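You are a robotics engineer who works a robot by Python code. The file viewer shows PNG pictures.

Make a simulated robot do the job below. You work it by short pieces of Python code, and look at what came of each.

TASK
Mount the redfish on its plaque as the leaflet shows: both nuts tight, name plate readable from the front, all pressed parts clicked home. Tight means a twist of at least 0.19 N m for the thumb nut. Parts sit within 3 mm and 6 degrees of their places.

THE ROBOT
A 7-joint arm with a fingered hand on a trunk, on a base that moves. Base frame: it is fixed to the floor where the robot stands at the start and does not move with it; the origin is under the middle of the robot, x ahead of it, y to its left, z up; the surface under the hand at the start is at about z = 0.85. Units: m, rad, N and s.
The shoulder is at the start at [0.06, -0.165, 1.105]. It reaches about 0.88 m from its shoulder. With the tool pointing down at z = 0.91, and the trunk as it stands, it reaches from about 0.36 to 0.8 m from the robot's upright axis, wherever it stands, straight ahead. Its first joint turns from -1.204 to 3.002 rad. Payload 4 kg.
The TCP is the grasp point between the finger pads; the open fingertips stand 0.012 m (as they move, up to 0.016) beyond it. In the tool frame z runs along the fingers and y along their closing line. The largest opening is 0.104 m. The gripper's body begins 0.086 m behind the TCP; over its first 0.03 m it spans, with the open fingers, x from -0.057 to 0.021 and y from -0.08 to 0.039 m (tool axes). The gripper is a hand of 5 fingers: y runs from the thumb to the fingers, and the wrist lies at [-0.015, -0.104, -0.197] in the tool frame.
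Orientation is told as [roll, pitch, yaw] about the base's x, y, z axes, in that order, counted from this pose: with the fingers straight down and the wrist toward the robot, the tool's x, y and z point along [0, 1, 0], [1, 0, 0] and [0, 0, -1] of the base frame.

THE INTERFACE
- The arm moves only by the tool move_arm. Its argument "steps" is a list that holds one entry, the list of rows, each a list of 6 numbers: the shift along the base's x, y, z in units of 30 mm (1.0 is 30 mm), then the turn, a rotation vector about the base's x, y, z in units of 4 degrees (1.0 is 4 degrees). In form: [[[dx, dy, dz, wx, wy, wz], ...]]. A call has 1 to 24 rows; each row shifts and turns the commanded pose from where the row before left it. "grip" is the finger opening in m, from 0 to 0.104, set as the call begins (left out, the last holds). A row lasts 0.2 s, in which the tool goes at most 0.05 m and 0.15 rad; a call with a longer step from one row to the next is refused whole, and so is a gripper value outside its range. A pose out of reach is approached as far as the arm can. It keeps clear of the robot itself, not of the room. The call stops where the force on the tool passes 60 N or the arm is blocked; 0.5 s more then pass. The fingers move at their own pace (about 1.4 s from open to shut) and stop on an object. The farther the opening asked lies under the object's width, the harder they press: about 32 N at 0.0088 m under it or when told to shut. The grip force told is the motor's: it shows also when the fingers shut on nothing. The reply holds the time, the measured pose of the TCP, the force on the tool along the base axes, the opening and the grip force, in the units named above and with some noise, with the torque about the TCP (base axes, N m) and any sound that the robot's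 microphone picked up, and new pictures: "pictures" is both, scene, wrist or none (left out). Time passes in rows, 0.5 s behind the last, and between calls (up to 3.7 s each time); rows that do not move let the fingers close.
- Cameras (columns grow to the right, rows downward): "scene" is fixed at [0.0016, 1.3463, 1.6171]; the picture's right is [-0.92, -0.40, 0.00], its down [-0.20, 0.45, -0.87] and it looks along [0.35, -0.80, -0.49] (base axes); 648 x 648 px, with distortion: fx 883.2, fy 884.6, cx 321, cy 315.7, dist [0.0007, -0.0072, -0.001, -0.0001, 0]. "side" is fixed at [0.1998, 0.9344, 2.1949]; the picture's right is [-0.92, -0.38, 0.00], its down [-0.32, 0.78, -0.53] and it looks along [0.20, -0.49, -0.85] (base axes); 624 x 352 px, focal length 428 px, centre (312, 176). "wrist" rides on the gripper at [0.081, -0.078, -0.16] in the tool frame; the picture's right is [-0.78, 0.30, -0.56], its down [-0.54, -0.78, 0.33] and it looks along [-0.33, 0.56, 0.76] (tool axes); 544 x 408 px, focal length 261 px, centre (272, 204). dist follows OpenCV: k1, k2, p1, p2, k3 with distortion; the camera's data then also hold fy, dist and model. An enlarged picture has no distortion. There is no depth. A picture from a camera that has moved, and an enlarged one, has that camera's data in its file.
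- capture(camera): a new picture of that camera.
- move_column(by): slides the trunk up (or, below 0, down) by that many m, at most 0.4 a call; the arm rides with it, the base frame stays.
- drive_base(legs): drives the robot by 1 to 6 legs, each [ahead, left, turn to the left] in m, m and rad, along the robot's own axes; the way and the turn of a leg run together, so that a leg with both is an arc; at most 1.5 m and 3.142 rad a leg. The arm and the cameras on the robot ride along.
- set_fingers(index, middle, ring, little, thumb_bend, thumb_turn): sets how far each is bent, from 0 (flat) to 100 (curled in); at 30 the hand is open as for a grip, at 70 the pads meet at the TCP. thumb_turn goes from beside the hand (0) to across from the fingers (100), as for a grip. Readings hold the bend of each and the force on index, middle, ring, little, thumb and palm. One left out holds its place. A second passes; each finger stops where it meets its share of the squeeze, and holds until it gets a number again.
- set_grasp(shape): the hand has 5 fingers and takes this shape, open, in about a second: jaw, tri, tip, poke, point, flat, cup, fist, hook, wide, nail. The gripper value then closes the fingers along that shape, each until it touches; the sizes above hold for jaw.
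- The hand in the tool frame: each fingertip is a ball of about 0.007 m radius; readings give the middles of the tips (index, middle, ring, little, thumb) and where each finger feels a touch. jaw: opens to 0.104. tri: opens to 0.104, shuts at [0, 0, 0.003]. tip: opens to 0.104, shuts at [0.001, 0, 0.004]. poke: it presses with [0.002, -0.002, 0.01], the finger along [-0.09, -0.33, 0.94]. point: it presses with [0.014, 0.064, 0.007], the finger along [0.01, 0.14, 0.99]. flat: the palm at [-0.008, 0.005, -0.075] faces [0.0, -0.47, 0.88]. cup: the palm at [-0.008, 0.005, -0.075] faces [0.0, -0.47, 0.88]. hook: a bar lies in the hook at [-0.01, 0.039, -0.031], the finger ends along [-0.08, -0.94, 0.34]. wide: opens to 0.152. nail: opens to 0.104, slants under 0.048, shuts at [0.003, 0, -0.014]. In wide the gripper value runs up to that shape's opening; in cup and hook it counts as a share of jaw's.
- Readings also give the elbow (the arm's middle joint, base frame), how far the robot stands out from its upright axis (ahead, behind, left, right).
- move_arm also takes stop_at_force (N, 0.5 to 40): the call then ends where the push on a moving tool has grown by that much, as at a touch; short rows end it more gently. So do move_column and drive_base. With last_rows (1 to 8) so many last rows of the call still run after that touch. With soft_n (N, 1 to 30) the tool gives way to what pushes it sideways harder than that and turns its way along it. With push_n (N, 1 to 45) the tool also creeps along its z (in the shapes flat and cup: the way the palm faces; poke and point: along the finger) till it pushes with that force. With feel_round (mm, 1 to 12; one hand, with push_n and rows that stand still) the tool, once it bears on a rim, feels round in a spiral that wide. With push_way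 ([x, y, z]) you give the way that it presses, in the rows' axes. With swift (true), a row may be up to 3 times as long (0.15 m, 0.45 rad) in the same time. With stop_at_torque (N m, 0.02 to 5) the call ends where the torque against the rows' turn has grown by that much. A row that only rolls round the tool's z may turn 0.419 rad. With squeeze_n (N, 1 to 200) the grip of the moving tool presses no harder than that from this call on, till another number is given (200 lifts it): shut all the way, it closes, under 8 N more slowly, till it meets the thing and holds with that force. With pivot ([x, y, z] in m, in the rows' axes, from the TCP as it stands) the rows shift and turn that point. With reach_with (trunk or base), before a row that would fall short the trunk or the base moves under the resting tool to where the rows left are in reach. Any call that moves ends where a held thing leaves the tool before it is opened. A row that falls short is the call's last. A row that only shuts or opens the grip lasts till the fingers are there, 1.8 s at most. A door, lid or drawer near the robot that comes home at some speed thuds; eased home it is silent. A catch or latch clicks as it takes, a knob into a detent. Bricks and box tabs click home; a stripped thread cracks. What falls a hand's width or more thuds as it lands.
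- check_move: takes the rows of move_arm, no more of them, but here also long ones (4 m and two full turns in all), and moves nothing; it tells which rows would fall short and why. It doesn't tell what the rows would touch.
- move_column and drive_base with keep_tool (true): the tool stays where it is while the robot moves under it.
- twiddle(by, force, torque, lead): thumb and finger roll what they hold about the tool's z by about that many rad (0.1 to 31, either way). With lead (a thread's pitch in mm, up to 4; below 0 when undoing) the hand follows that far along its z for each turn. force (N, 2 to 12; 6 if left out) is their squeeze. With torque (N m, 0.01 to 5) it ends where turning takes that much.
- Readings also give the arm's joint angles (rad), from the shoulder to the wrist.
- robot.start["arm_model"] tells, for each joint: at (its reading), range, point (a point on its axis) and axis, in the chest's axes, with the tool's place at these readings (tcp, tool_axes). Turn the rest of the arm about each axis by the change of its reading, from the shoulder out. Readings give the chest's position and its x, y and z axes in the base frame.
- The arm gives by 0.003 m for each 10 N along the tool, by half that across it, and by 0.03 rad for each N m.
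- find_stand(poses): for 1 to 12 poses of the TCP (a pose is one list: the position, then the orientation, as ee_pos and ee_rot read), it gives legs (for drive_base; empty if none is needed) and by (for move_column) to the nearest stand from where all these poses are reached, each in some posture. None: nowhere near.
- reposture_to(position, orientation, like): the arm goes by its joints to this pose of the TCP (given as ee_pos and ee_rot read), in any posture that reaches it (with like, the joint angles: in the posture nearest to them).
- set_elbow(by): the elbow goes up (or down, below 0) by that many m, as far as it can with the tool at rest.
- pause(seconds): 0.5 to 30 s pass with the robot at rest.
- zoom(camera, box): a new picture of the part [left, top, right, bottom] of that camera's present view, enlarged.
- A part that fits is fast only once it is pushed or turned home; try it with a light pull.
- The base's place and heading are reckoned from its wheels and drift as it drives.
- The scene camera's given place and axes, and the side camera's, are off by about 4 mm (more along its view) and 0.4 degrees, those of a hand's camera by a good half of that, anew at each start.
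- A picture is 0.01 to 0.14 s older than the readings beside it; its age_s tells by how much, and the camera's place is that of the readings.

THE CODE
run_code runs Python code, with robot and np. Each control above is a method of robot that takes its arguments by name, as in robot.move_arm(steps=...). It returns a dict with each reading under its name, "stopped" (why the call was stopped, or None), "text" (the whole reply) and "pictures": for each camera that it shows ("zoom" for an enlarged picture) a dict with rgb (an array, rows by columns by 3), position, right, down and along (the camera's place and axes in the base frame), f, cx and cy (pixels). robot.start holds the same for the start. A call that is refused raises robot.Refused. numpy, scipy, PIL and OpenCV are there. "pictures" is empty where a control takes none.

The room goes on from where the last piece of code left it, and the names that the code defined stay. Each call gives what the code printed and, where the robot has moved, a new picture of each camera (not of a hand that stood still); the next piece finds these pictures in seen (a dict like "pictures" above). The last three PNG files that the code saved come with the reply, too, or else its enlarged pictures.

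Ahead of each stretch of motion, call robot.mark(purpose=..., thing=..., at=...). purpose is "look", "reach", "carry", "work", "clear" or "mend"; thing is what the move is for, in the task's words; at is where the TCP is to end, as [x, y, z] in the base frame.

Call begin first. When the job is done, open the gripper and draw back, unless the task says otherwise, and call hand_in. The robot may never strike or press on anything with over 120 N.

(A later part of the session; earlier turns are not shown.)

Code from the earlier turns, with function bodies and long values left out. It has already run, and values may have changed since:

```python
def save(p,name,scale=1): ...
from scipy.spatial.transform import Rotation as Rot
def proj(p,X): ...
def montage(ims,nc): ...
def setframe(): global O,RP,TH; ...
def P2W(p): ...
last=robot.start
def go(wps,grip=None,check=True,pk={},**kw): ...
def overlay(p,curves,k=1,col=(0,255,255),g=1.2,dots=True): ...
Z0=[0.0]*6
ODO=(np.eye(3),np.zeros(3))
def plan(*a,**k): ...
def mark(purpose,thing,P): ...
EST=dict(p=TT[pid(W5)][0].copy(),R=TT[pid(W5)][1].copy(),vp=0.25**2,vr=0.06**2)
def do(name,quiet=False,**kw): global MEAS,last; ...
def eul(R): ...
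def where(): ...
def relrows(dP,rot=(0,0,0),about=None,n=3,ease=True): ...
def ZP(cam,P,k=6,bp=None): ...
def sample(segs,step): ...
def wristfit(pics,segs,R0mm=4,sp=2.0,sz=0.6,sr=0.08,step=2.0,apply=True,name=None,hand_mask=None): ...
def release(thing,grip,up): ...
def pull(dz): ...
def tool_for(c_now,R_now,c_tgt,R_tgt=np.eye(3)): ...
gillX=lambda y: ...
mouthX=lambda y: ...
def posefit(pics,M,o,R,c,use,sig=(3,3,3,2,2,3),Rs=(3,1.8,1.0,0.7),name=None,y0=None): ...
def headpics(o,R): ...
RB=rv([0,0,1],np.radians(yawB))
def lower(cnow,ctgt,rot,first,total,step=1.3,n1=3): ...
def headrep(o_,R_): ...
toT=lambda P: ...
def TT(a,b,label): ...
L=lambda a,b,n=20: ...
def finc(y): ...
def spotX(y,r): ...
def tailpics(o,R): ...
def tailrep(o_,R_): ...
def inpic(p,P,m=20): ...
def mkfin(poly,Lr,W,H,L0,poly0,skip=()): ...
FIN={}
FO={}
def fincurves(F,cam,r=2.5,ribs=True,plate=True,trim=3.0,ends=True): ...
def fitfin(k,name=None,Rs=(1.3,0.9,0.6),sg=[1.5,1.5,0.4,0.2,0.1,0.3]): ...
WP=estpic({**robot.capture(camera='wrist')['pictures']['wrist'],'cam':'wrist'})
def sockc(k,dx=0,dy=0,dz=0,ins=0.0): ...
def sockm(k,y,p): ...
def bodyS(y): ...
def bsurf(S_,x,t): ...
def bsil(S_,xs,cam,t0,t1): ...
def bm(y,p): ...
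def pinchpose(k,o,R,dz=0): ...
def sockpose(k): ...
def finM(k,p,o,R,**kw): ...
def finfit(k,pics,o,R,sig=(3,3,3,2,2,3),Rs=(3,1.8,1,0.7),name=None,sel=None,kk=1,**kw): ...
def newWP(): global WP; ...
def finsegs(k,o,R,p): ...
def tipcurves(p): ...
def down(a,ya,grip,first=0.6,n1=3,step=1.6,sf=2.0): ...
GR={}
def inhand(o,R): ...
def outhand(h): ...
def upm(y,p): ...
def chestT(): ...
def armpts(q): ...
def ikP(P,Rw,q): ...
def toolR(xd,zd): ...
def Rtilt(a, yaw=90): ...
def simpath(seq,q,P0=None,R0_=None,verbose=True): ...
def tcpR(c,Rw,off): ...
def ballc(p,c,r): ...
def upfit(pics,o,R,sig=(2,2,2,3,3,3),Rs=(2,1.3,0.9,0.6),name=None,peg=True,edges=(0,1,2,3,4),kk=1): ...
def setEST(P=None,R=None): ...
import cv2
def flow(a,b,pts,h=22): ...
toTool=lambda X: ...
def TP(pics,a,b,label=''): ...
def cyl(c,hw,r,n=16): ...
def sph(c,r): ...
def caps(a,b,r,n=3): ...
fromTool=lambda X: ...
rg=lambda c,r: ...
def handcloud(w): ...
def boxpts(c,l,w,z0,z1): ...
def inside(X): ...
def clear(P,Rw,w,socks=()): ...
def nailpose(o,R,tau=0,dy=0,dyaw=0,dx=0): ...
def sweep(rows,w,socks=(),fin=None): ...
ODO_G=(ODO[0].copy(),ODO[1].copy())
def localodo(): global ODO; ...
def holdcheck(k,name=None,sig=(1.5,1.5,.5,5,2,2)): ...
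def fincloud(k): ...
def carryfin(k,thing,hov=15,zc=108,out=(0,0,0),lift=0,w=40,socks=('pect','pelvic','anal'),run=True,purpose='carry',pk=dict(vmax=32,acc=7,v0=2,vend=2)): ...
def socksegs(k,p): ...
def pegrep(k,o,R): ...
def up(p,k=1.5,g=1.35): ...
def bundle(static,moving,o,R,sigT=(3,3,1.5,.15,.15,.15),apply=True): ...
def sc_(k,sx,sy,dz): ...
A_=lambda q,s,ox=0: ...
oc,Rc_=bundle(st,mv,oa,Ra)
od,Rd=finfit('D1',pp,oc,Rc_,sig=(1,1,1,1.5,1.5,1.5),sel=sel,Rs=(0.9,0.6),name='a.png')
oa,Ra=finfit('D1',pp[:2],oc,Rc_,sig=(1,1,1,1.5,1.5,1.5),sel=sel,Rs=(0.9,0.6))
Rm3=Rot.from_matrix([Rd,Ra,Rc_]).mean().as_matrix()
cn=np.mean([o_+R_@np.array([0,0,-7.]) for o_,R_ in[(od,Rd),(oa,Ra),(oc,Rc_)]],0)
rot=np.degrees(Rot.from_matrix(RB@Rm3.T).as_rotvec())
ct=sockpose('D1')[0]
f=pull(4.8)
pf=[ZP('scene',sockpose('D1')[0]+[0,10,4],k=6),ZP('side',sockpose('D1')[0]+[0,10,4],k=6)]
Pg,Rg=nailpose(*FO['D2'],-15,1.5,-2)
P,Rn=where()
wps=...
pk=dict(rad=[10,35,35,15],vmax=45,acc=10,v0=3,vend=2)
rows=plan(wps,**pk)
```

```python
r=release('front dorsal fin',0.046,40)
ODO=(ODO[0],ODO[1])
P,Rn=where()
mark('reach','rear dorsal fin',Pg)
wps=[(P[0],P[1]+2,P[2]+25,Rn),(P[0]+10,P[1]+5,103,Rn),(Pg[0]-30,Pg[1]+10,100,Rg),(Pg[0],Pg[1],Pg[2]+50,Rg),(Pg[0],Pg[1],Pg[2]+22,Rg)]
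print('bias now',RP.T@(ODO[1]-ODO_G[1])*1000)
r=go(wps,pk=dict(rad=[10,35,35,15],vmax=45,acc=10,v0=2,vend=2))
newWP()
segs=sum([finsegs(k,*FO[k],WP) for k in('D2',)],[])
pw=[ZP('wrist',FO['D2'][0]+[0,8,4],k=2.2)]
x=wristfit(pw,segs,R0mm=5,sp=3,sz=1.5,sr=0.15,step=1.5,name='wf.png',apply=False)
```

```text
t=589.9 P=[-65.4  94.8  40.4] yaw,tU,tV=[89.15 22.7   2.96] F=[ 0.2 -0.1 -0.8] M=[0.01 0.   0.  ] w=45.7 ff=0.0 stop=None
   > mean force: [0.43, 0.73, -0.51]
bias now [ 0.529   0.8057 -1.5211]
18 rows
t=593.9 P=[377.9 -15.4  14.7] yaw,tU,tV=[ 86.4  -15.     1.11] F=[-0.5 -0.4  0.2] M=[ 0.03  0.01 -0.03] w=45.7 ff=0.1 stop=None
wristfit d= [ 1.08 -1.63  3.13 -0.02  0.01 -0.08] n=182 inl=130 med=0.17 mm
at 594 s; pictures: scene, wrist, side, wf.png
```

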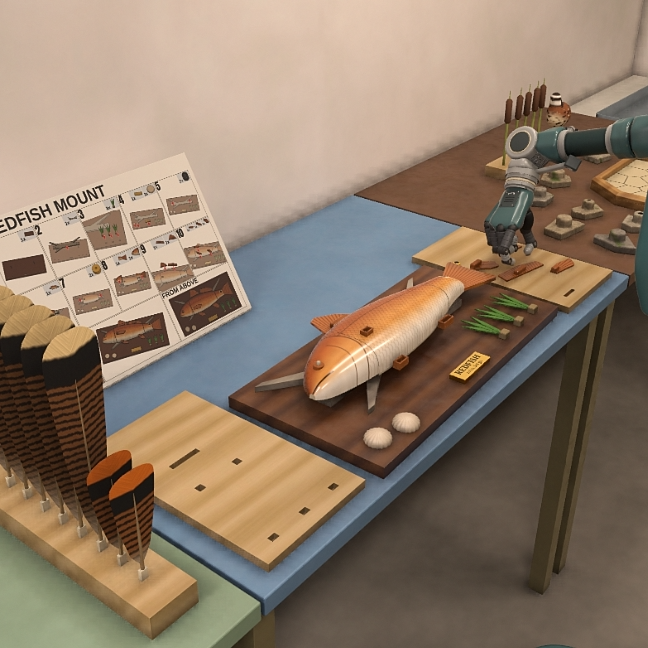

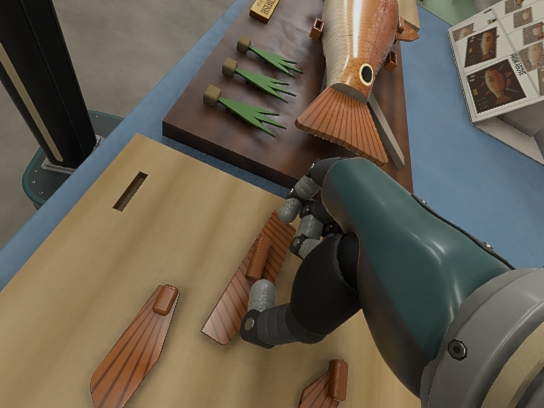

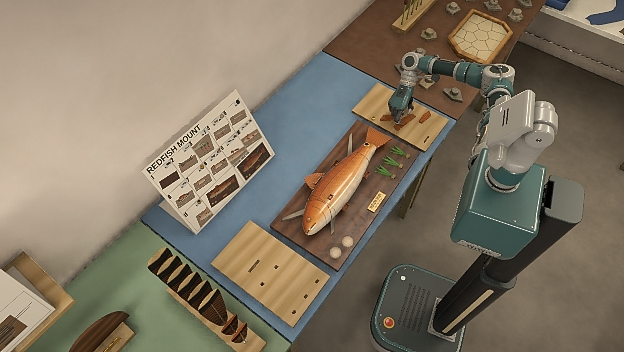

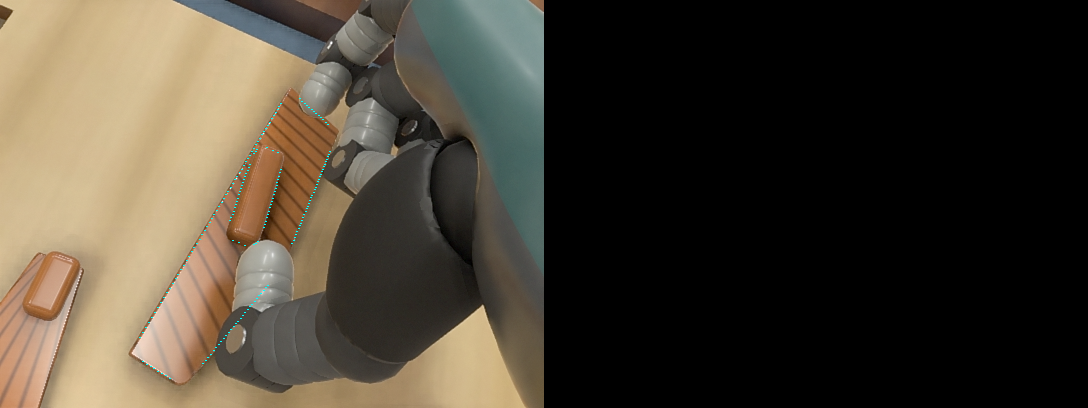

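```python
pw=[ZP('wrist',FO['D2'][0]+[0,0,4],k=2.6),ZP('wrist',FO['pect'][0]+[20,0,4],k=2.6)]
segs=sum([finsegs(k,*FO[k],WP) for k in('D2','pect')],[])
x=wristfit(pw,segs,R0mm=4,sp=3,sz=1.5,sr=0.15,step=1.5,name='wf.png',apply=True);localodo()
print('target',Pg,eul(Rg))
pf=[ZP('scene',sockpose('D1')[0]+[0,10,4],k=6),ZP('side',sockpose('D1')[0]+[0,10,4],k=6)]
FIN['D1']['zb']=0.3
o1,R1=finfit('D1',pf,*sockpose('D1'),sig=(1.5,1.5,1.5,2,2,2),Rs=(2,1.2,0.8),name='d1.png');pegrep('D1',o1,R1)
```

```text
wristfit d= [ 0.92 -0.78 -0.3   0.06  0.04  0.02] n=344 inl=273 med=0.12 mm
tool [378.83 -16.2   14.36] [ 86.42 -14.94   1.14]
local bias [ 1.1 -0.3 -1.6]
target [377.1162 -16.3593  -6.8321] [ 86.4901 -14.9731   0.9079]
[-0.49 -0.06 -0.11  0.41 -0.96  0.06] ['scene 162/204 med 0.12', 'side 137/232 med 0.17']
 origin [-66.47  88.74  39.59] rot(u,v,z) [ 0.41 -0.96  0.71]
peg ends rel. socket [[-18.69, 0.03, -7.41], [18.21, 0.07, -6.79]] rot [ 0.4  -0.96  0.06]
at 594 s; pictures: wf.png, d1.png
```

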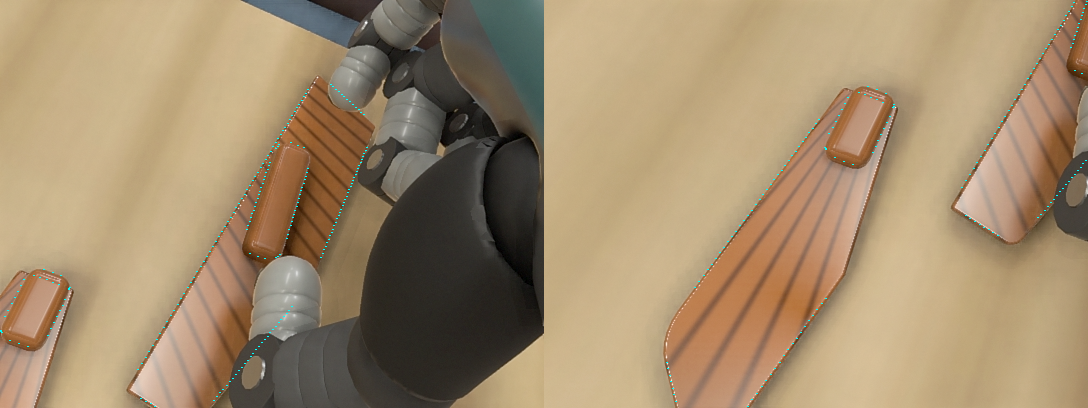

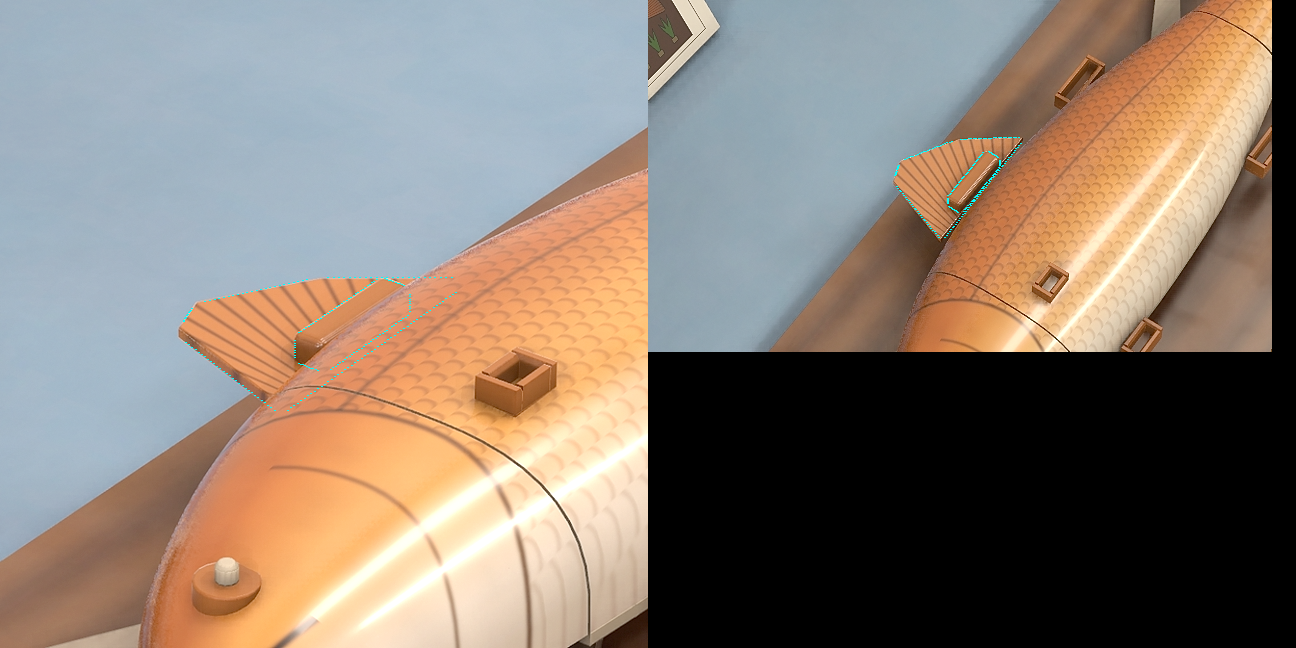

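```python
r=down(Pg+[0,0,-2.5],Rg,0.042,first=0.62,n1=4,step=1.3,sf=2.0)
if r['stopped'] or r['ft_force'][2]>1.0:
    r=do('move_arm',steps=[[Z0,Z0,Z0]],grip=0.0,squeeze_n=7,push_n=2)
print(np.round(np.array(last['fingertips']),4) if 'fingertips' in last else '')
GR['D2']=inhand(*FO['D2']);print(GR['D2'][0])
newWP();pw=[ZP('wrist',FO['D2'][0]+[0,0,4],k=3)];ps=ZP('scene',FO['D2'][0]+[0,0,8],k=6)
save(montage([pw[0]['rgb'],ps['rgb']],2),'g.png')
```

```text
t=596.6 P=[376.9 -16.4  -9.2] yaw,tU,tV=[ 86.47 -14.85   0.87] F=[-0.9 -0.6  1.9] M=[ 0.02 -0.01 -0.02] w=41.0 ff=0.1 stop=None
   > touch: [[-0.0026, 0.0237, -0.0069], -, -, -, -]
t=598.3 P=[376.7 -18.1  -9.5] yaw,tU,tV=[ 86.43 -14.7    0.71] F=[0.9 2.2 4.1] M=[-0.03 -0.06  0.02] w=30.9 ff=6.6 stop=None
   > mean force: [0.99, -1.58, 2.62]
   > touch: [[0.0009, 0.0172, -0.0117], -, -, -, [0.0012, -0.0198, -0.0118]]
[[ 0.0024  0.0215 -0.0142]
 [-0.009  -0.0031 -0.057 ]
 [-0.0247 -0.0057 -0.0645]
 [-0.036  -0.0064 -0.0693]
 [ 0.0021 -0.0254 -0.0151]]
[ 0.6236 -1.09   -3.4067]
at 598 s; pictures: scene, wrist, side, g.png
```

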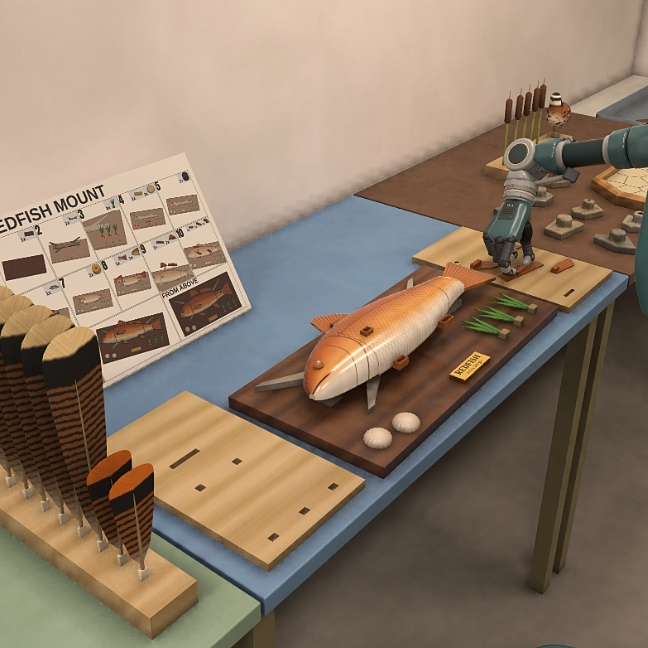

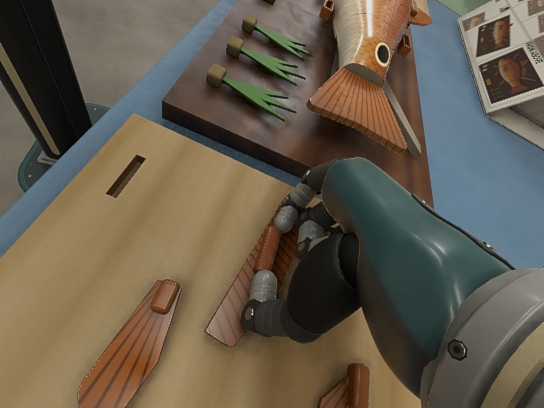

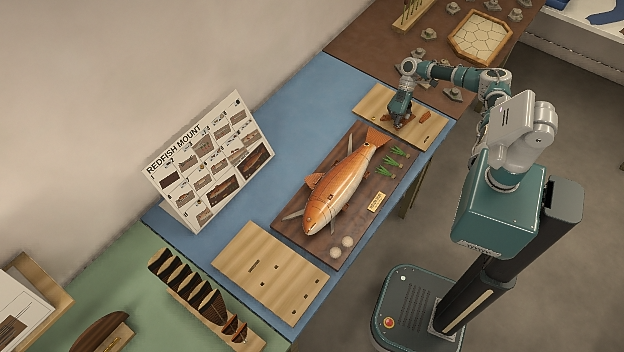

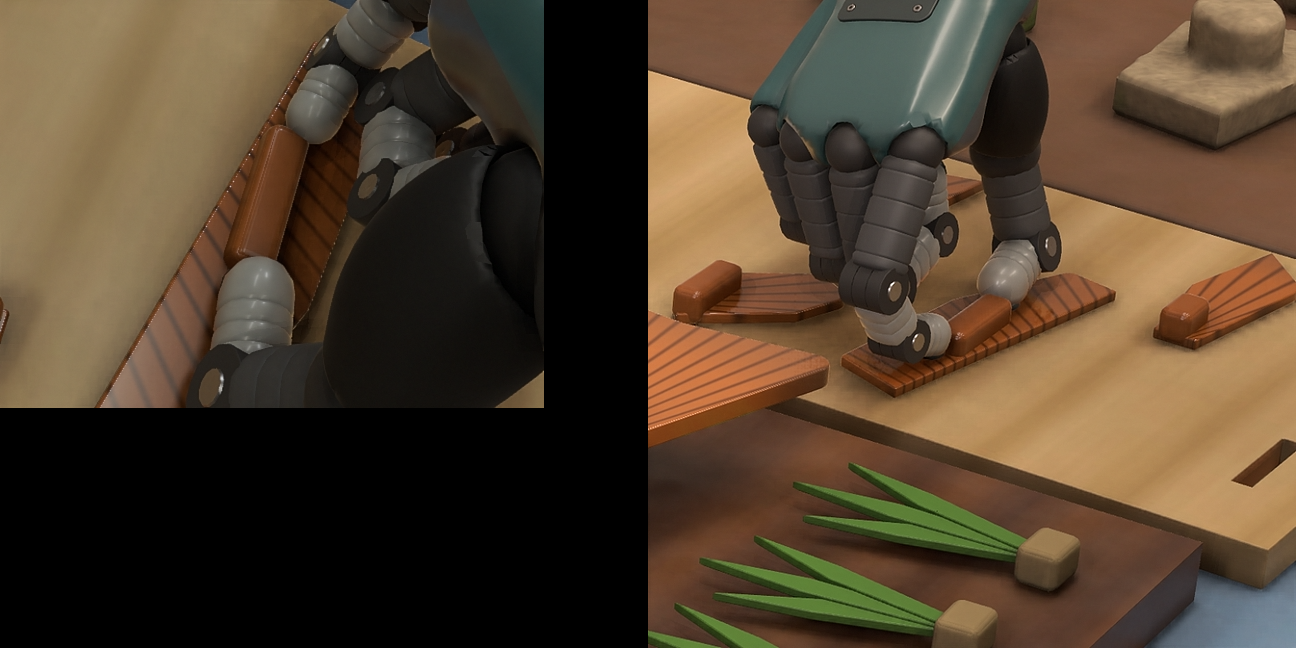

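```python
def ballrep(h):
    ft=np.array(last['fingertips'])*1000
    for i,n in((0,'index'),(4,'thumb')): print('  ',n,'ball in fin frame',((ft[i]-h[0])@h[1]).round(1))
ballrep(GR['D2'])
h=holdcheck('D2',name='h.png',sig=(2.5,2.5,1,1,1,1.5));ballrep(h)
ft=np.array(last['fingertips'])*1000
Rt=RP.T@EST['R'];pw=ZP('wrist',FO['D2'][0]+[0,0,4],k=4)
cs=[]
for i in(0,4):
    c=where()[0]+Rt@ft[i];q=proj(pw,P2W(c));d=np.linalg.norm(P2W(c)-pw['position'])*1000
    cs.append(q+7*pw['f']/d*np.array([[np.cos(a),np.sin(a)] for a in np.linspace(0,6.28,40)]))
o_,R_=outhand(h)
cs+=[proj(pw,P2W(o_+X@R_.T)) for X,_ in finM('D2',pw,o_,R_)]
save(cv2.resize(overlay(pw,cs,g=1.3),None,fx=2,fy=2),'g.png')
```

```text
index ball in fin frame [-22.6   1.8  10.8]
   thumb ball in fin frame [24.3  0.7 11.8]
[ 0.68 -1.88 -0.66 -0.86  1.37  0.89] ['wrist 176/211 med 0.10']
 origin [378.27 -19.9   -6.73] rot(u,v,z) [-0.88  1.36 -0.5 ]
 in hand [ 2.36 -1.69 -2.27] change [ 1.73 -0.6   1.14] [-1.   0.9 -1.2]
   index ball in fin frame [-23.3   4.   11. ]
   thumb ball in fin frame [23.5  2.1 13. ]
at 598 s; pictures: h.png, g.png
```

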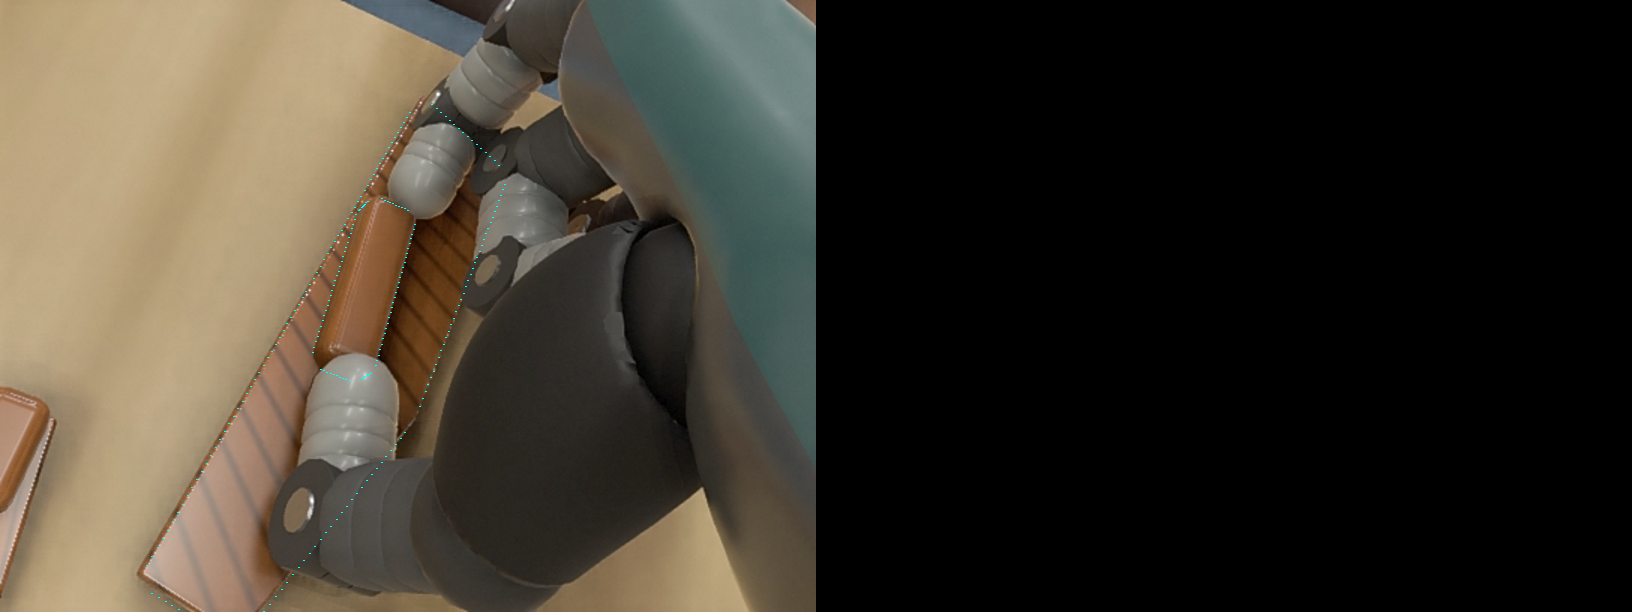

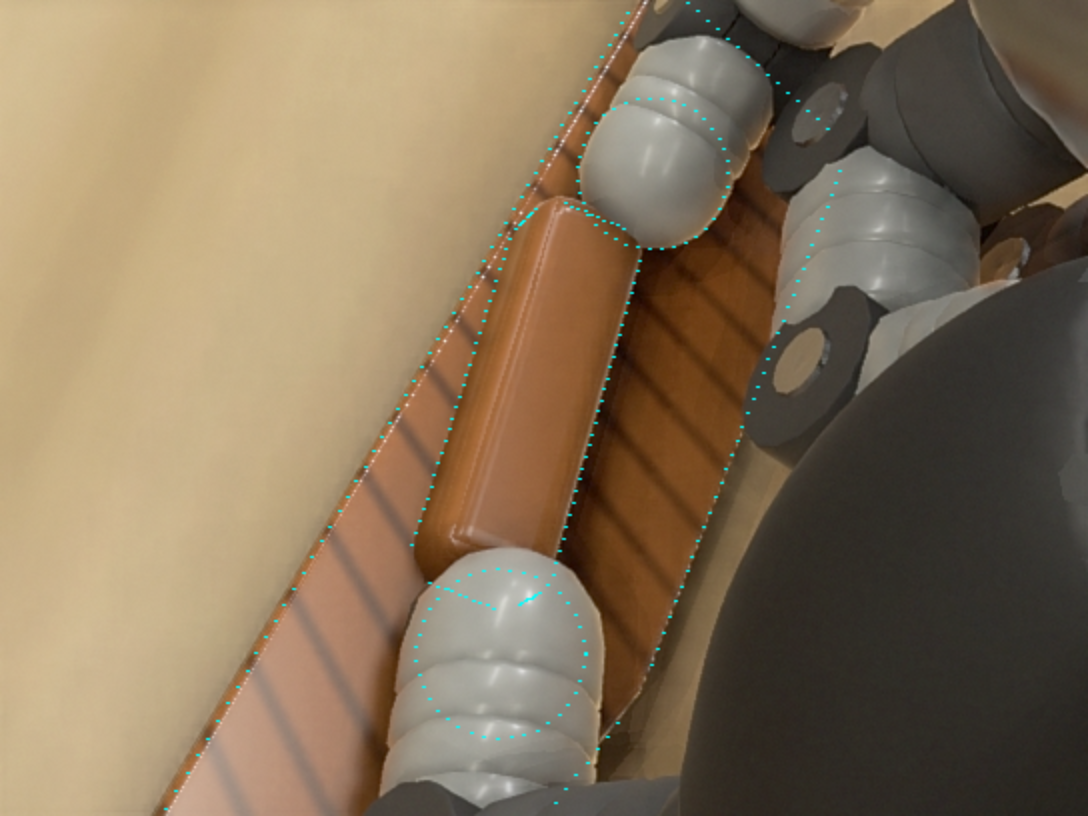

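```python
h=holdcheck('D2',sig=(2.5,2.5,1,.2,.2,.5));ballrep(h);GR['D2']=h
o_,R_=outhand(GR['D2']);Ph,Rh=tool_for(o_,R_,sockpose('D2')[0],RB)
mark('carry','rear dorsal fin',Ph)
r=do('move_arm',steps=[relrows([0,0,3],n=1)+relrows([0,0,5],n=1)+relrows([0,0,8],n=1)+relrows([0,0,8],n=1)])
FIN['D2']['zb']=0.3
h=holdcheck('D2',name='h.png',sig=(1.5,1.5,.7,4,2,2));ballrep(h)
```

```text
[ 0.57 -1.98 -0.44 -0.15  0.21  0.72] ['wrist 172/211 med 0.10']
 origin [378.32 -19.9   -6.51] rot(u,v,z) [-0.15  0.21 -0.67]
 in hand [ 2.41 -1.75 -2.48] change [ 1.78 -0.66  0.93] [-0.   0.2 -0.7]
   index ball in fin frame [-23.2   4.1  11.2]
   thumb ball in fin frame [23.7  2.3 12.3]
t=599.5 P=[376.1 -18.5  13.4] yaw,tU,tV=[ 86.37 -14.74   0.73] F=[-0.6  0.9 -0.5] M=[0.03 0.01 0.  ] w=30.3 ff=6.8 stop=None
   > touch: [[0.0015, 0.0163, -0.0122], -, -, -, [0.0008, -0.0195, -0.0134]]
[-0.47  0.38 -2.1   0.47  1.21 -0.48] ['wrist 168/211 med 0.10']
 origin [377.14 -19.85  14.28] rot(u,v,z) [ 0.26  1.43 -1.2 ]
 in hand [ 1.48 -1.08 -0.56] change [-0.93  0.68  1.92] [-1.3 -0.4  0.1]
   index ball in fin frame [-22.8   3.6  12.8]
   thumb ball in fin frame [24.   2.2 14.9]
at 600 s; pictures: scene, wrist, side, h.png
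```

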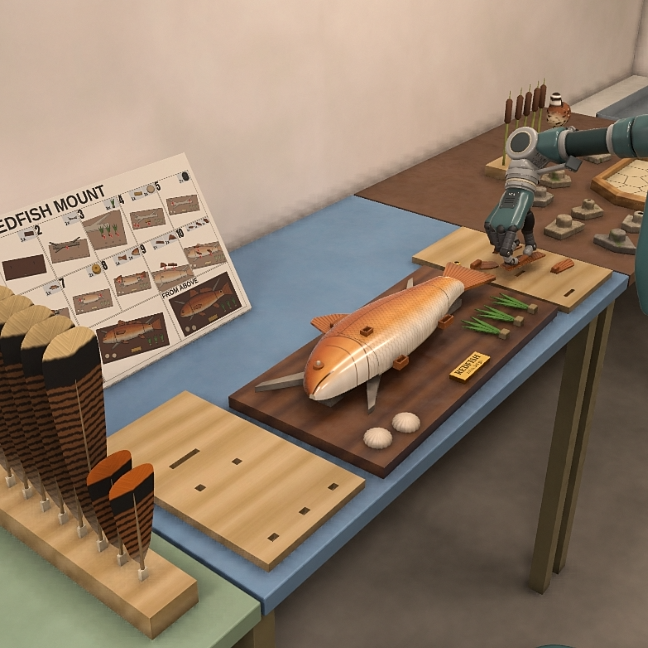

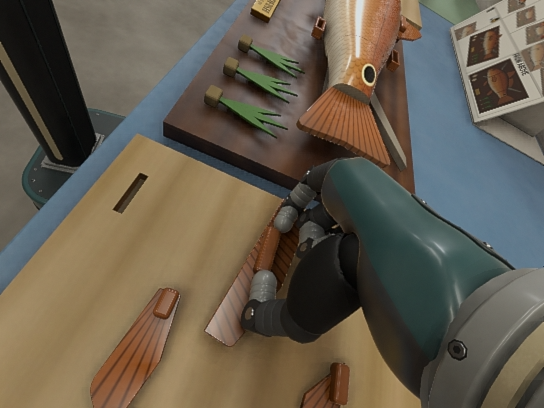

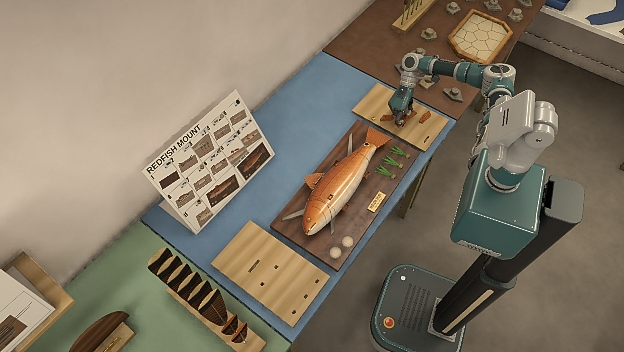

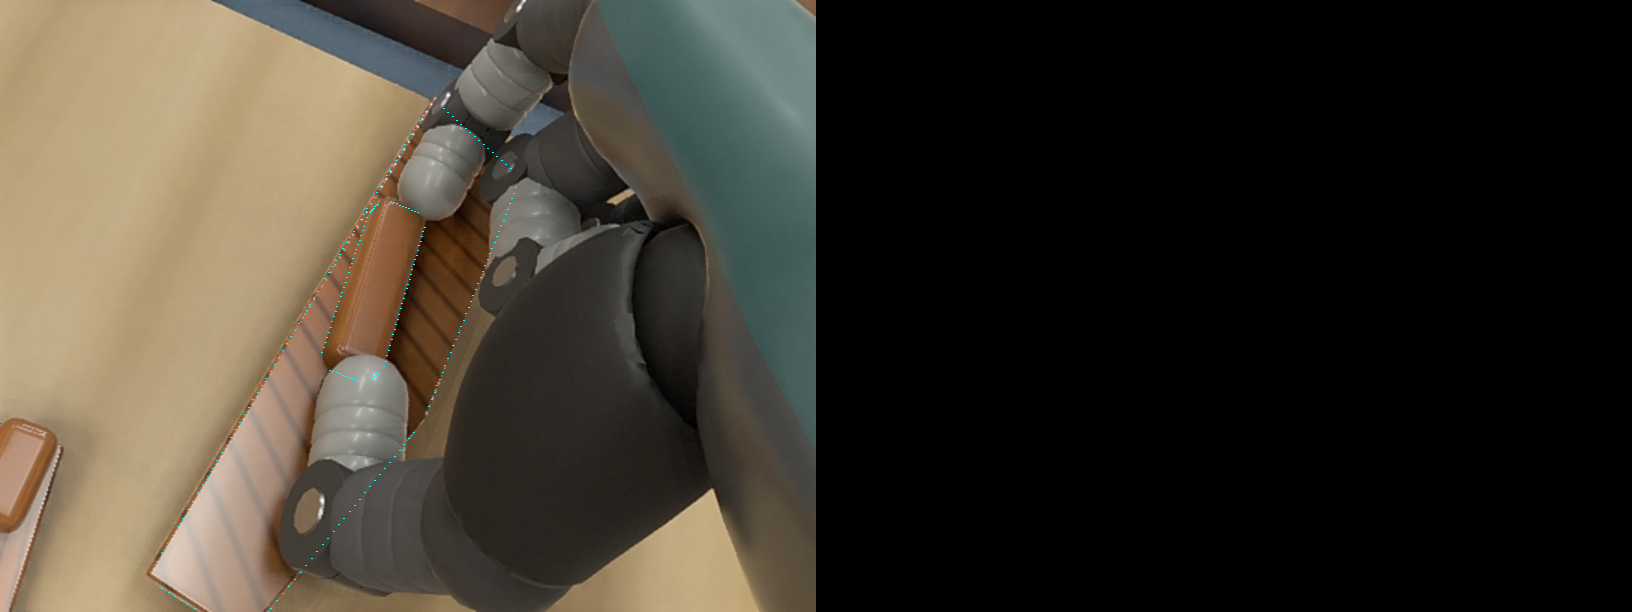

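```python
carryfin('D2','rear dorsal fin',hov=14,zc=85,out=(0,8,0),lift=0,w=31,socks=('pect','D2'),run=False)
o_,R_=outhand(GR['D2']);Ph,Rh=tool_for(o_,R_,sockpose('D2')[0]+[0,0,14],RB);P,Rn=where()
wps=[(P[0],P[1]+5,72,Rn),(Ph[0]+25,Ph[1]+10,82,Rh),(Ph[0],Ph[1]+1,Ph[2]+12,Rh),(Ph[0],Ph[1],Ph[2],Rh)]
pk=dict(rad=[35,22,6],vmax=32,acc=7,v0=2,vend=2);rows=plan(wps,**pk);print(len(rows));sweep(rows,31,('pect','D2'),fincloud('D2'))
print(FIN['D1']);print(FIN['D2'])
```

```text
hover [32.4 82.9 50.7] [ 87.8  -14.55   0.16] seated clearance (np.float64(3.1), 'index DIP')
clearance 142/152 143/151 147/152 148/148 130/124 105/95 79/68 59/45 46/32 36/27 34/23 35/24 36/25 36/26 37/27 31/21 20/12 13/6 10/4
19
clearance 142/152 143/151 145/151 140/140 118/114 95/86 71/60 52/37 40/26 33/23 33/23 35/26 37/28 39/30 37/28 28/19 18/10 12/6 10/4
{'poly': array([[-40.1503,  -5.4441],
       [-24.2449,  40.4235],
       [-11.6867,  44.8077],
       [ 19.7251,  26.2495],
       [ 44.1546,  -5.5707]]), 'L': np.float64(40.91286048203187), 'W': np.float64(11.356686788253093), 'H': np.float64(12.17488382944465), 'L0': np.float64(41.0), 'skip': [], 'n': [29, 10, 23, 24, 52], 'face': <function mkfin.<locals>.<lambda> at 0x7f6907584220>, 'th': np.float64(3.8026262818364294), 'zb': 0.3, 'noend': False}
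{'poly': array([[-48.8821,   0.6837],
       [-39.1667,  25.1946],
       [ 20.0573,  17.3956],
       [ 63.801 ,  -2.4924],
       [ 60.2281, -21.0043]]), 'L': np.float64(34.980994696947505), 'W': np.float64(10.917721249269608), 'H': np.float64(11.819510021259424), 'L0': np.float64(35.0), 'skip': [], 'n': [16, 37, 30, 11, 69], 'face': <function mkfin.<locals>.<lambda> at 0x7f69075842c0>, 'th': np.float64(3.7303964372339555), 'zb': 0.3, 'noend': False}
at 600 s; pictures: none, as the robot has not moved
```

```python
r=go(wps,pk=pk)
h=holdcheck('D2',sig=(1.5,1.5,.4,4,2,2));ballrep(h)
o_,R_=outhand(GR['D2']);pegrep('D2',o_,R_)
pf=[ZP('scene',o_+[0,5,0],k=6),ZP('side',o_+[0,5,0],k=6)];pw=[ZP('wrist',o_+[0,0,0],k=2.2)]
oa,Ra=finfit('D2',pf,o_,R_,sig=(3,3,2,3,2,2),Rs=(3,1.8,1,0.7));pegrep('D2',oa,Ra)
ims=[]
for p in pf+pw:
    cs=[proj(p,P2W(oa+X@Ra.T)) for X,_ in finM('D2',p,oa,Ra)]
    ims.append(overlay(p,cs,g=1.3))
save(montage(ims,2),'h.png')
```

```text
19 rows
t=603.7 P=[33.2 83.6 51.1] yaw,tU,tV=[ 88.15 -14.62   0.11] F=[0.  0.7 0.2] M=[0.01 0.02 0.  ] w=30.2 ff=7.0 stop=None
   > touch: [[0.0011, 0.0169, -0.0126], -, -, -, [0.0006, -0.0185, -0.0122]]
[-0.37  0.05 -0.43 -0.57 -0.61 -0.11] ['wrist 194/221 med 0.09']
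 origin [34.59 81.8  53.68] rot(u,v,z) [-0.65 -0.57  0.88]
 in hand [ 2.34 -1.46 -2.06] change [-0.07  0.29  0.42] [0.6 0.6 0.3]
   index ball in fin frame [-22.8   3.9  11.9]
   thumb ball in fin frame [23.1  2.8 12. ]
peg ends rel. socket [[-14.64, 0.59, 7.42], [16.34, 0.77, 7.4]] rot [-0.07  0.04  0.34]
[-0.56  2.   -0.32  0.6   0.18 -0.63] ['scene 227/248 med 0.08', 'side 139/240 med 0.22']
 origin [34.3  83.91 53.79] rot(u,v,z) [0.53 0.22 0.35]
peg ends rel. socket [[-15.22, 2.92, 7.15], [15.76, 2.76, 7.03]] rot [ 0.53  0.21 -0.3 ]
at 604 s; pictures: scene, wrist, side, h.png
```

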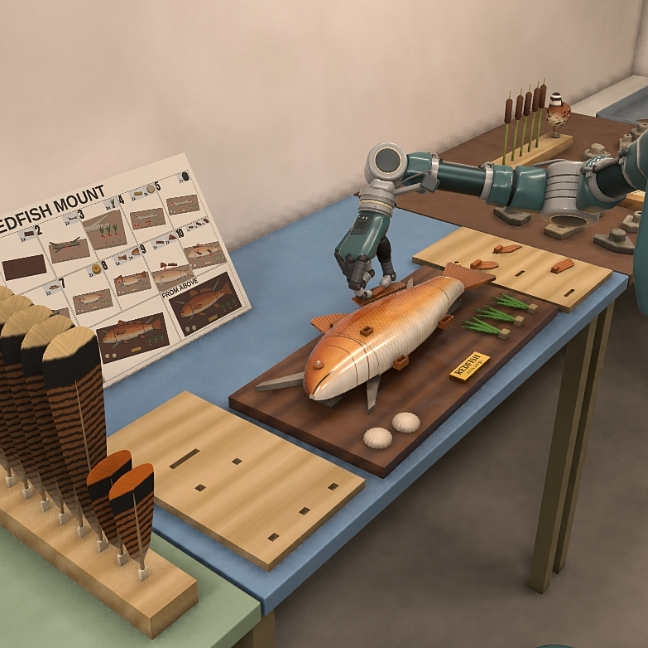

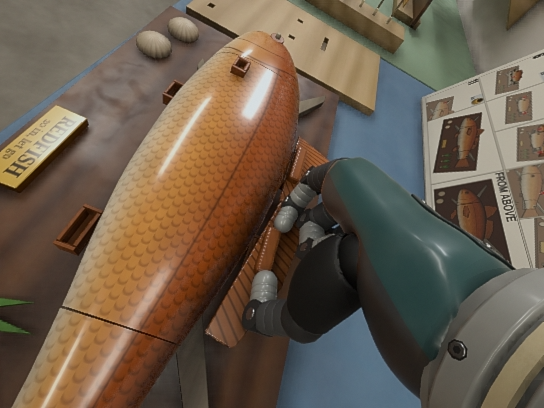

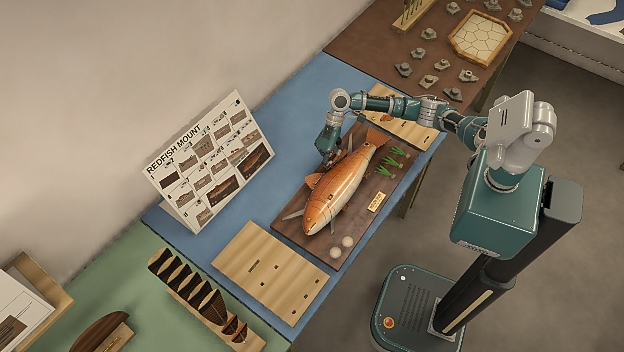

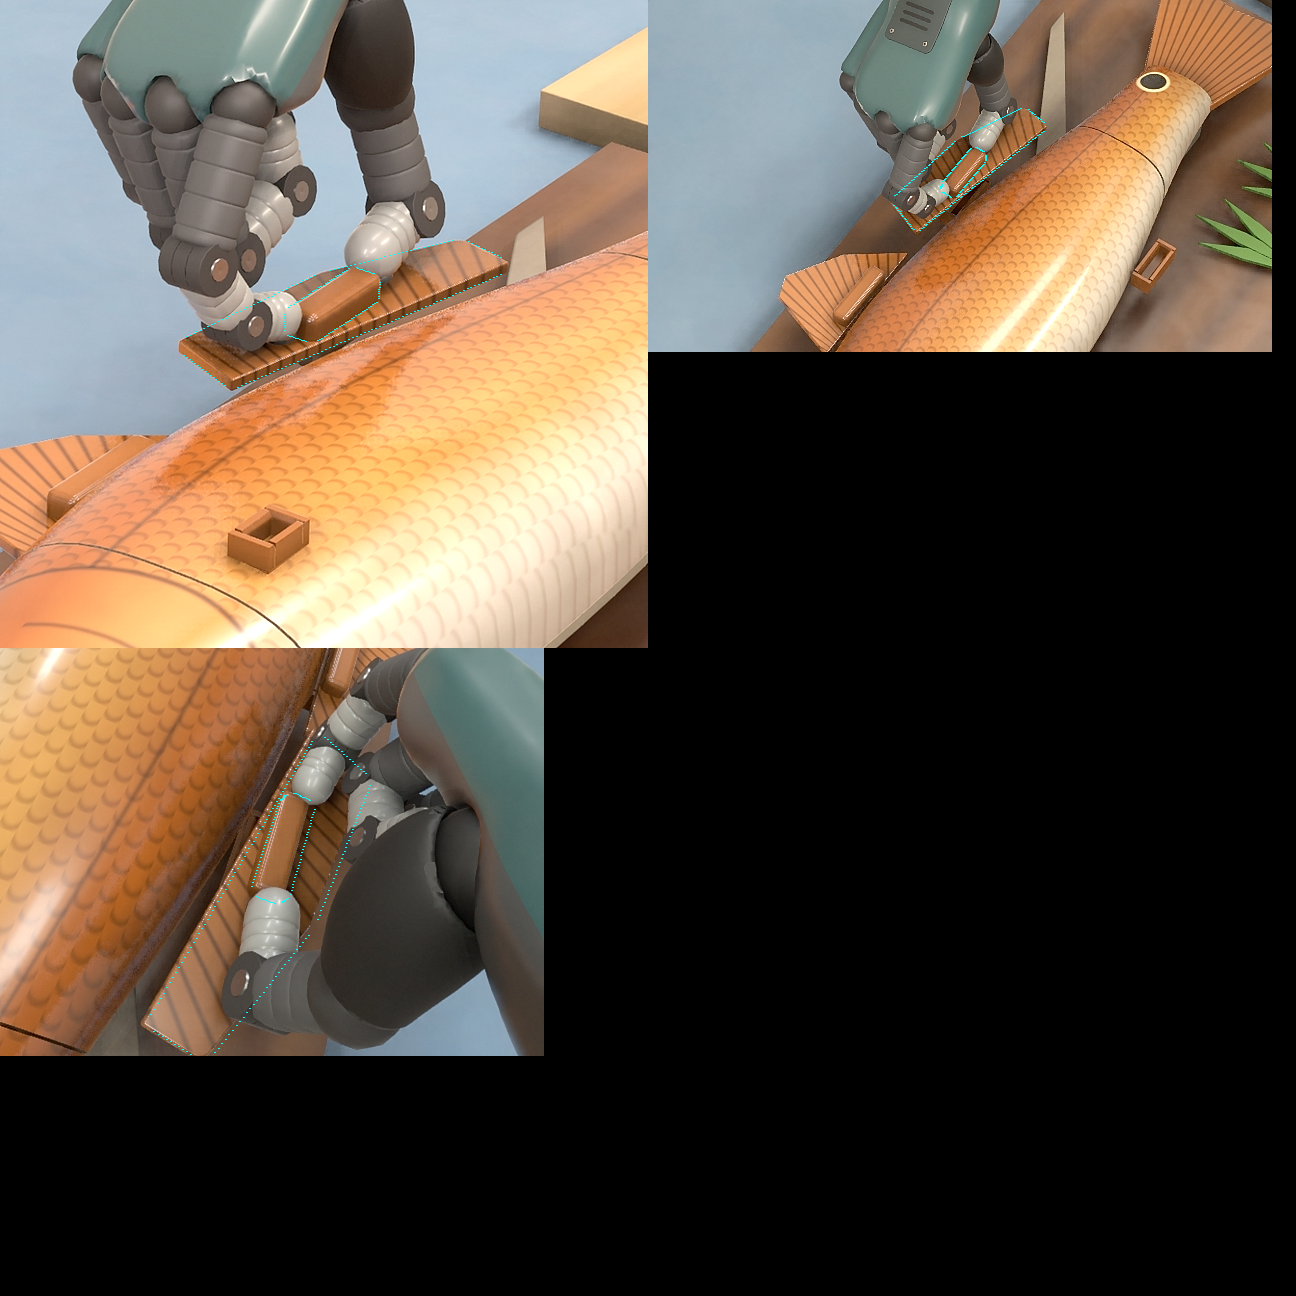

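```python
newWP()
pw=[ZP('wrist',sockpose(k)[0]-[0,0,3],k=6) for k in('pect','anal','pelvic')]+[ZP('wrist',sockpose('D2')[0],k=5)]
segs=sum([socksegs(k,WP) for k in('pect','anal','pelvic')],[])
X,D=sample(segs,1.0)
ims=[]
for p in pw:
    cs=[proj(p,P2W(X))]+[proj(p,P2W(Xs)) for Xs,_ in sockm('D2',[0,0,0],p)]
    ims.append(overlay(p,cs,g=1.6))
save(cv2.resize(montage(ims,2),None,fx=1.4,fy=1.4),'a.png')
x=wristfit(pw[:3],segs,R0mm=3,sp=2.5,sz=1.5,sr=0.15,step=1.0,name='wf.png',apply=False)
```

```text
wristfit d= [ 1.5  -0.13  0.26 -0.23 -0.11 -0.68] n=168 inl=121 med=0.12 mm
at 604 s; pictures: a.png, wf.png
```

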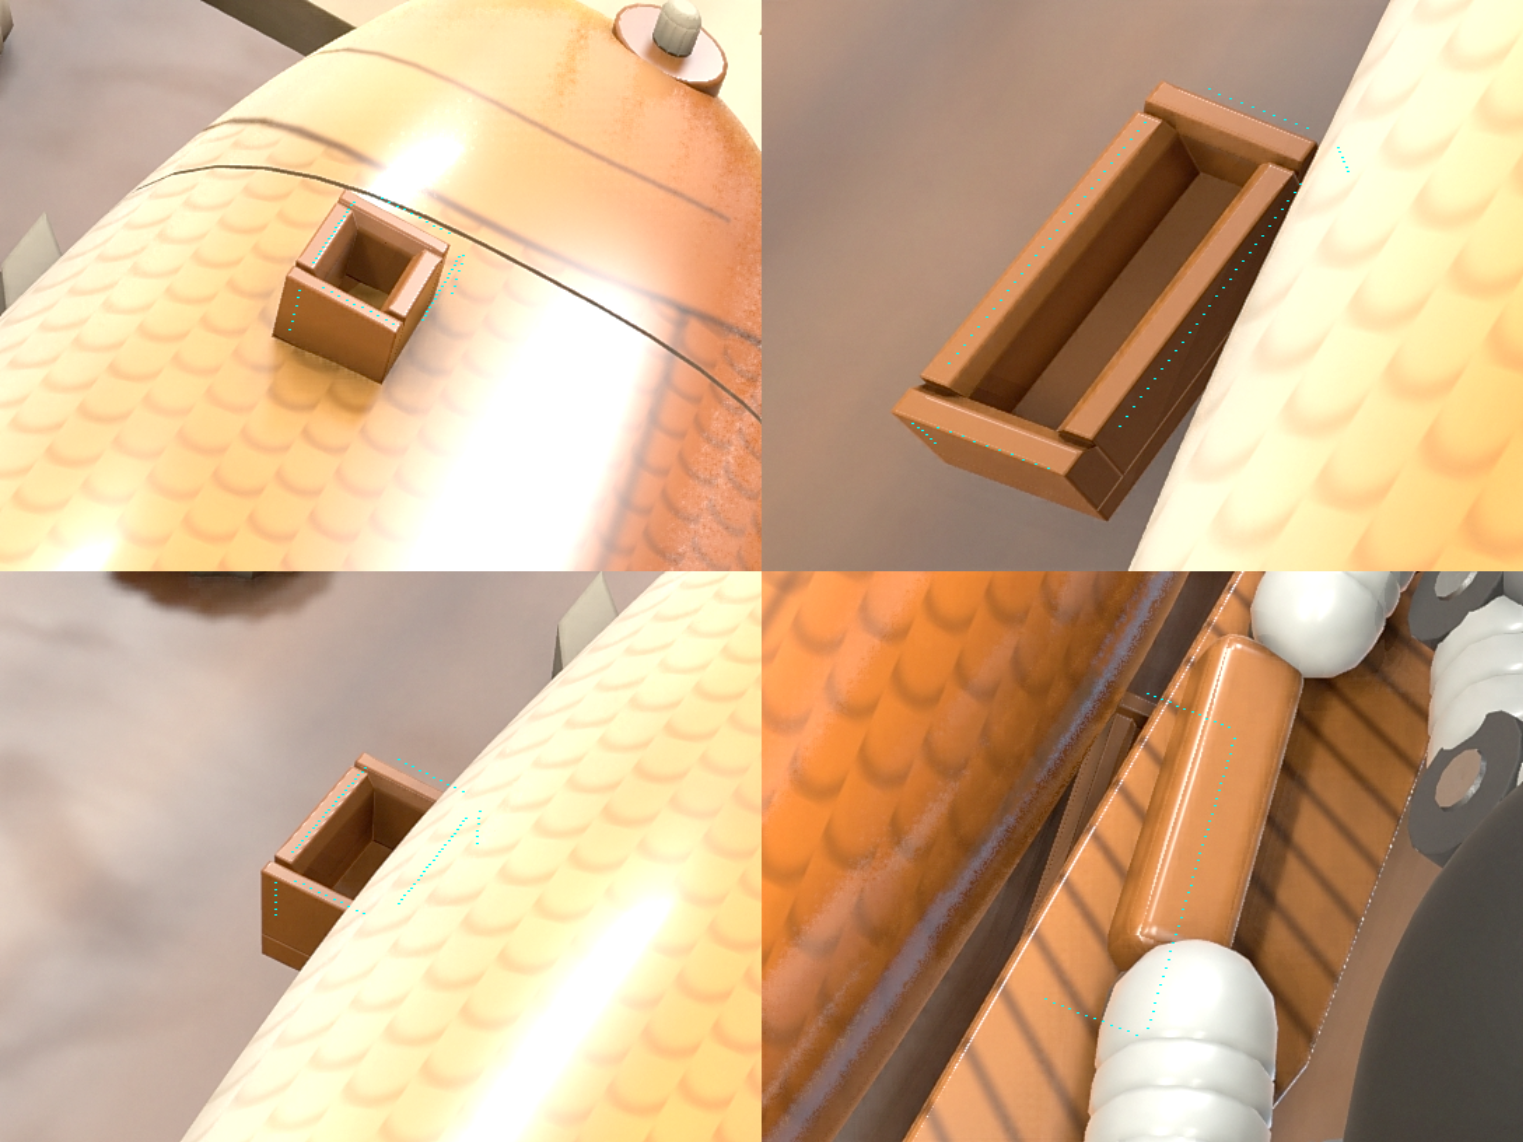

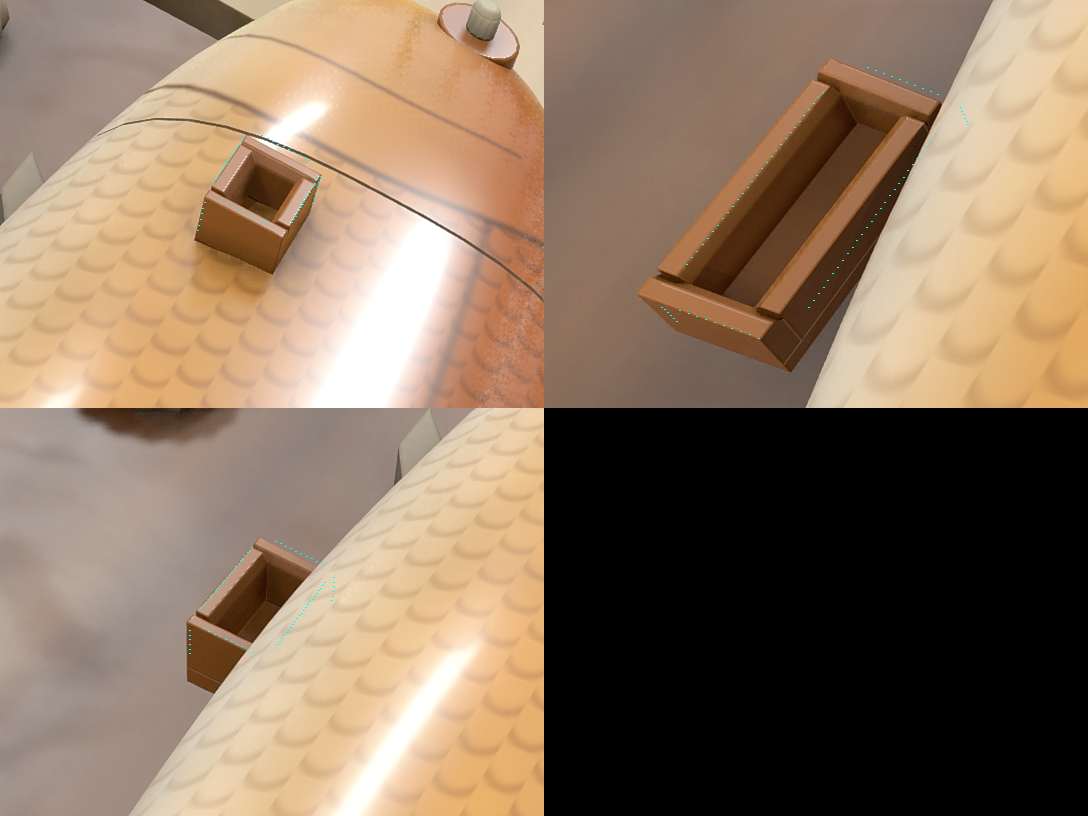

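```python
def q_(x,y,i): return np.array([x/1.4-544*(i%2),y/1.4-408*(i//2)])
st=[(pw[0],q_(288,272,0),sc_('pect',1,-1,-.3)),(pw[0],q_(398,333,0),sc_('pect',1,1,-.3)),(pw[0],q_(345,191,0),sc_('pect',-1,-1,-.3)),(pw[0],q_(449,245,0),sc_('pect',-1,1,-.3)),
    (pw[1],q_(892,411,1),sc_('anal',1,-1,-.3)),(pw[1],q_(1067,476,1),sc_('anal',1,1,-.3)),(pw[1],q_(1163,81,1),sc_('anal',-1,-1,-.3)),(pw[1],q_(1316,145,1),sc_('anal',-1,1,-.3)),
    (pw[2],q_(262,870,2),sc_('pelvic',1,-1,-.3)),(pw[2],q_(362,755,2),sc_('pelvic',-1,-1,-.3))]
bundle(st,[],oa,Ra,sigT=(3,3,1.5,.1,.1,.12),apply=True);print(where()[0],eul(where()[1]))
newWP();o_,R_=outhand(GR['D2']);pegrep('D2',o_,R_)
pw2=[ZP('wrist',o_+[0,0,0],k=2.4)]
od,Rd=finfit('D2',pf+pw2,oa,Ra,sig=(3,3,2,3,2,2),Rs=(1.8,1,0.7));pegrep('D2',od,Rd)
p=ZP('wrist',sockpose('D2')[0],k=6)
cs=[proj(p,P2W(Xs)) for Xs,_ in sockm('D2',[0,0,0],p)]+[proj(p,P2W(np.linspace(sc_('D2',-1,-1,0),sc_('D2',1,-1,0),30)))]+[proj(p,P2W(od+X@Rd.T)) for X,_ in finM('D2',p,od,Rd)]
save(cv2.resize(overlay(p,cs,g=1.8),None,fx=2,fy=2),'a.png')
```

```text
tool [ 0.21  1.51  0.7  -0.01  0.   -0.11] res [0.76 0.39 0.29 0.19 0.34 0.33 0.4  0.71 0.35 0.63]
[33.4106 85.0897 51.7908] [ 88.031  -14.638    0.1416]
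peg ends rel. socket [[-14.42, 2.12, 8.12], [16.56, 2.24, 8.1]] rot [-0.08  0.04  0.23]
[-0.28 -0.26  0.22 -0.09  0.08  0.27] ['scene 228/248 med 0.08', 'side 139/235 med 0.27', 'wrist 187/209 med 0.11']
 origin [34.01 83.63 54.01] rot(u,v,z) [0.44 0.3  0.62]
peg ends rel. socket [[-15.52, 2.56, 7.39], [15.46, 2.55, 7.23]] rot [ 0.44  0.3  -0.03]
at 604 s; pictures: a.png
```

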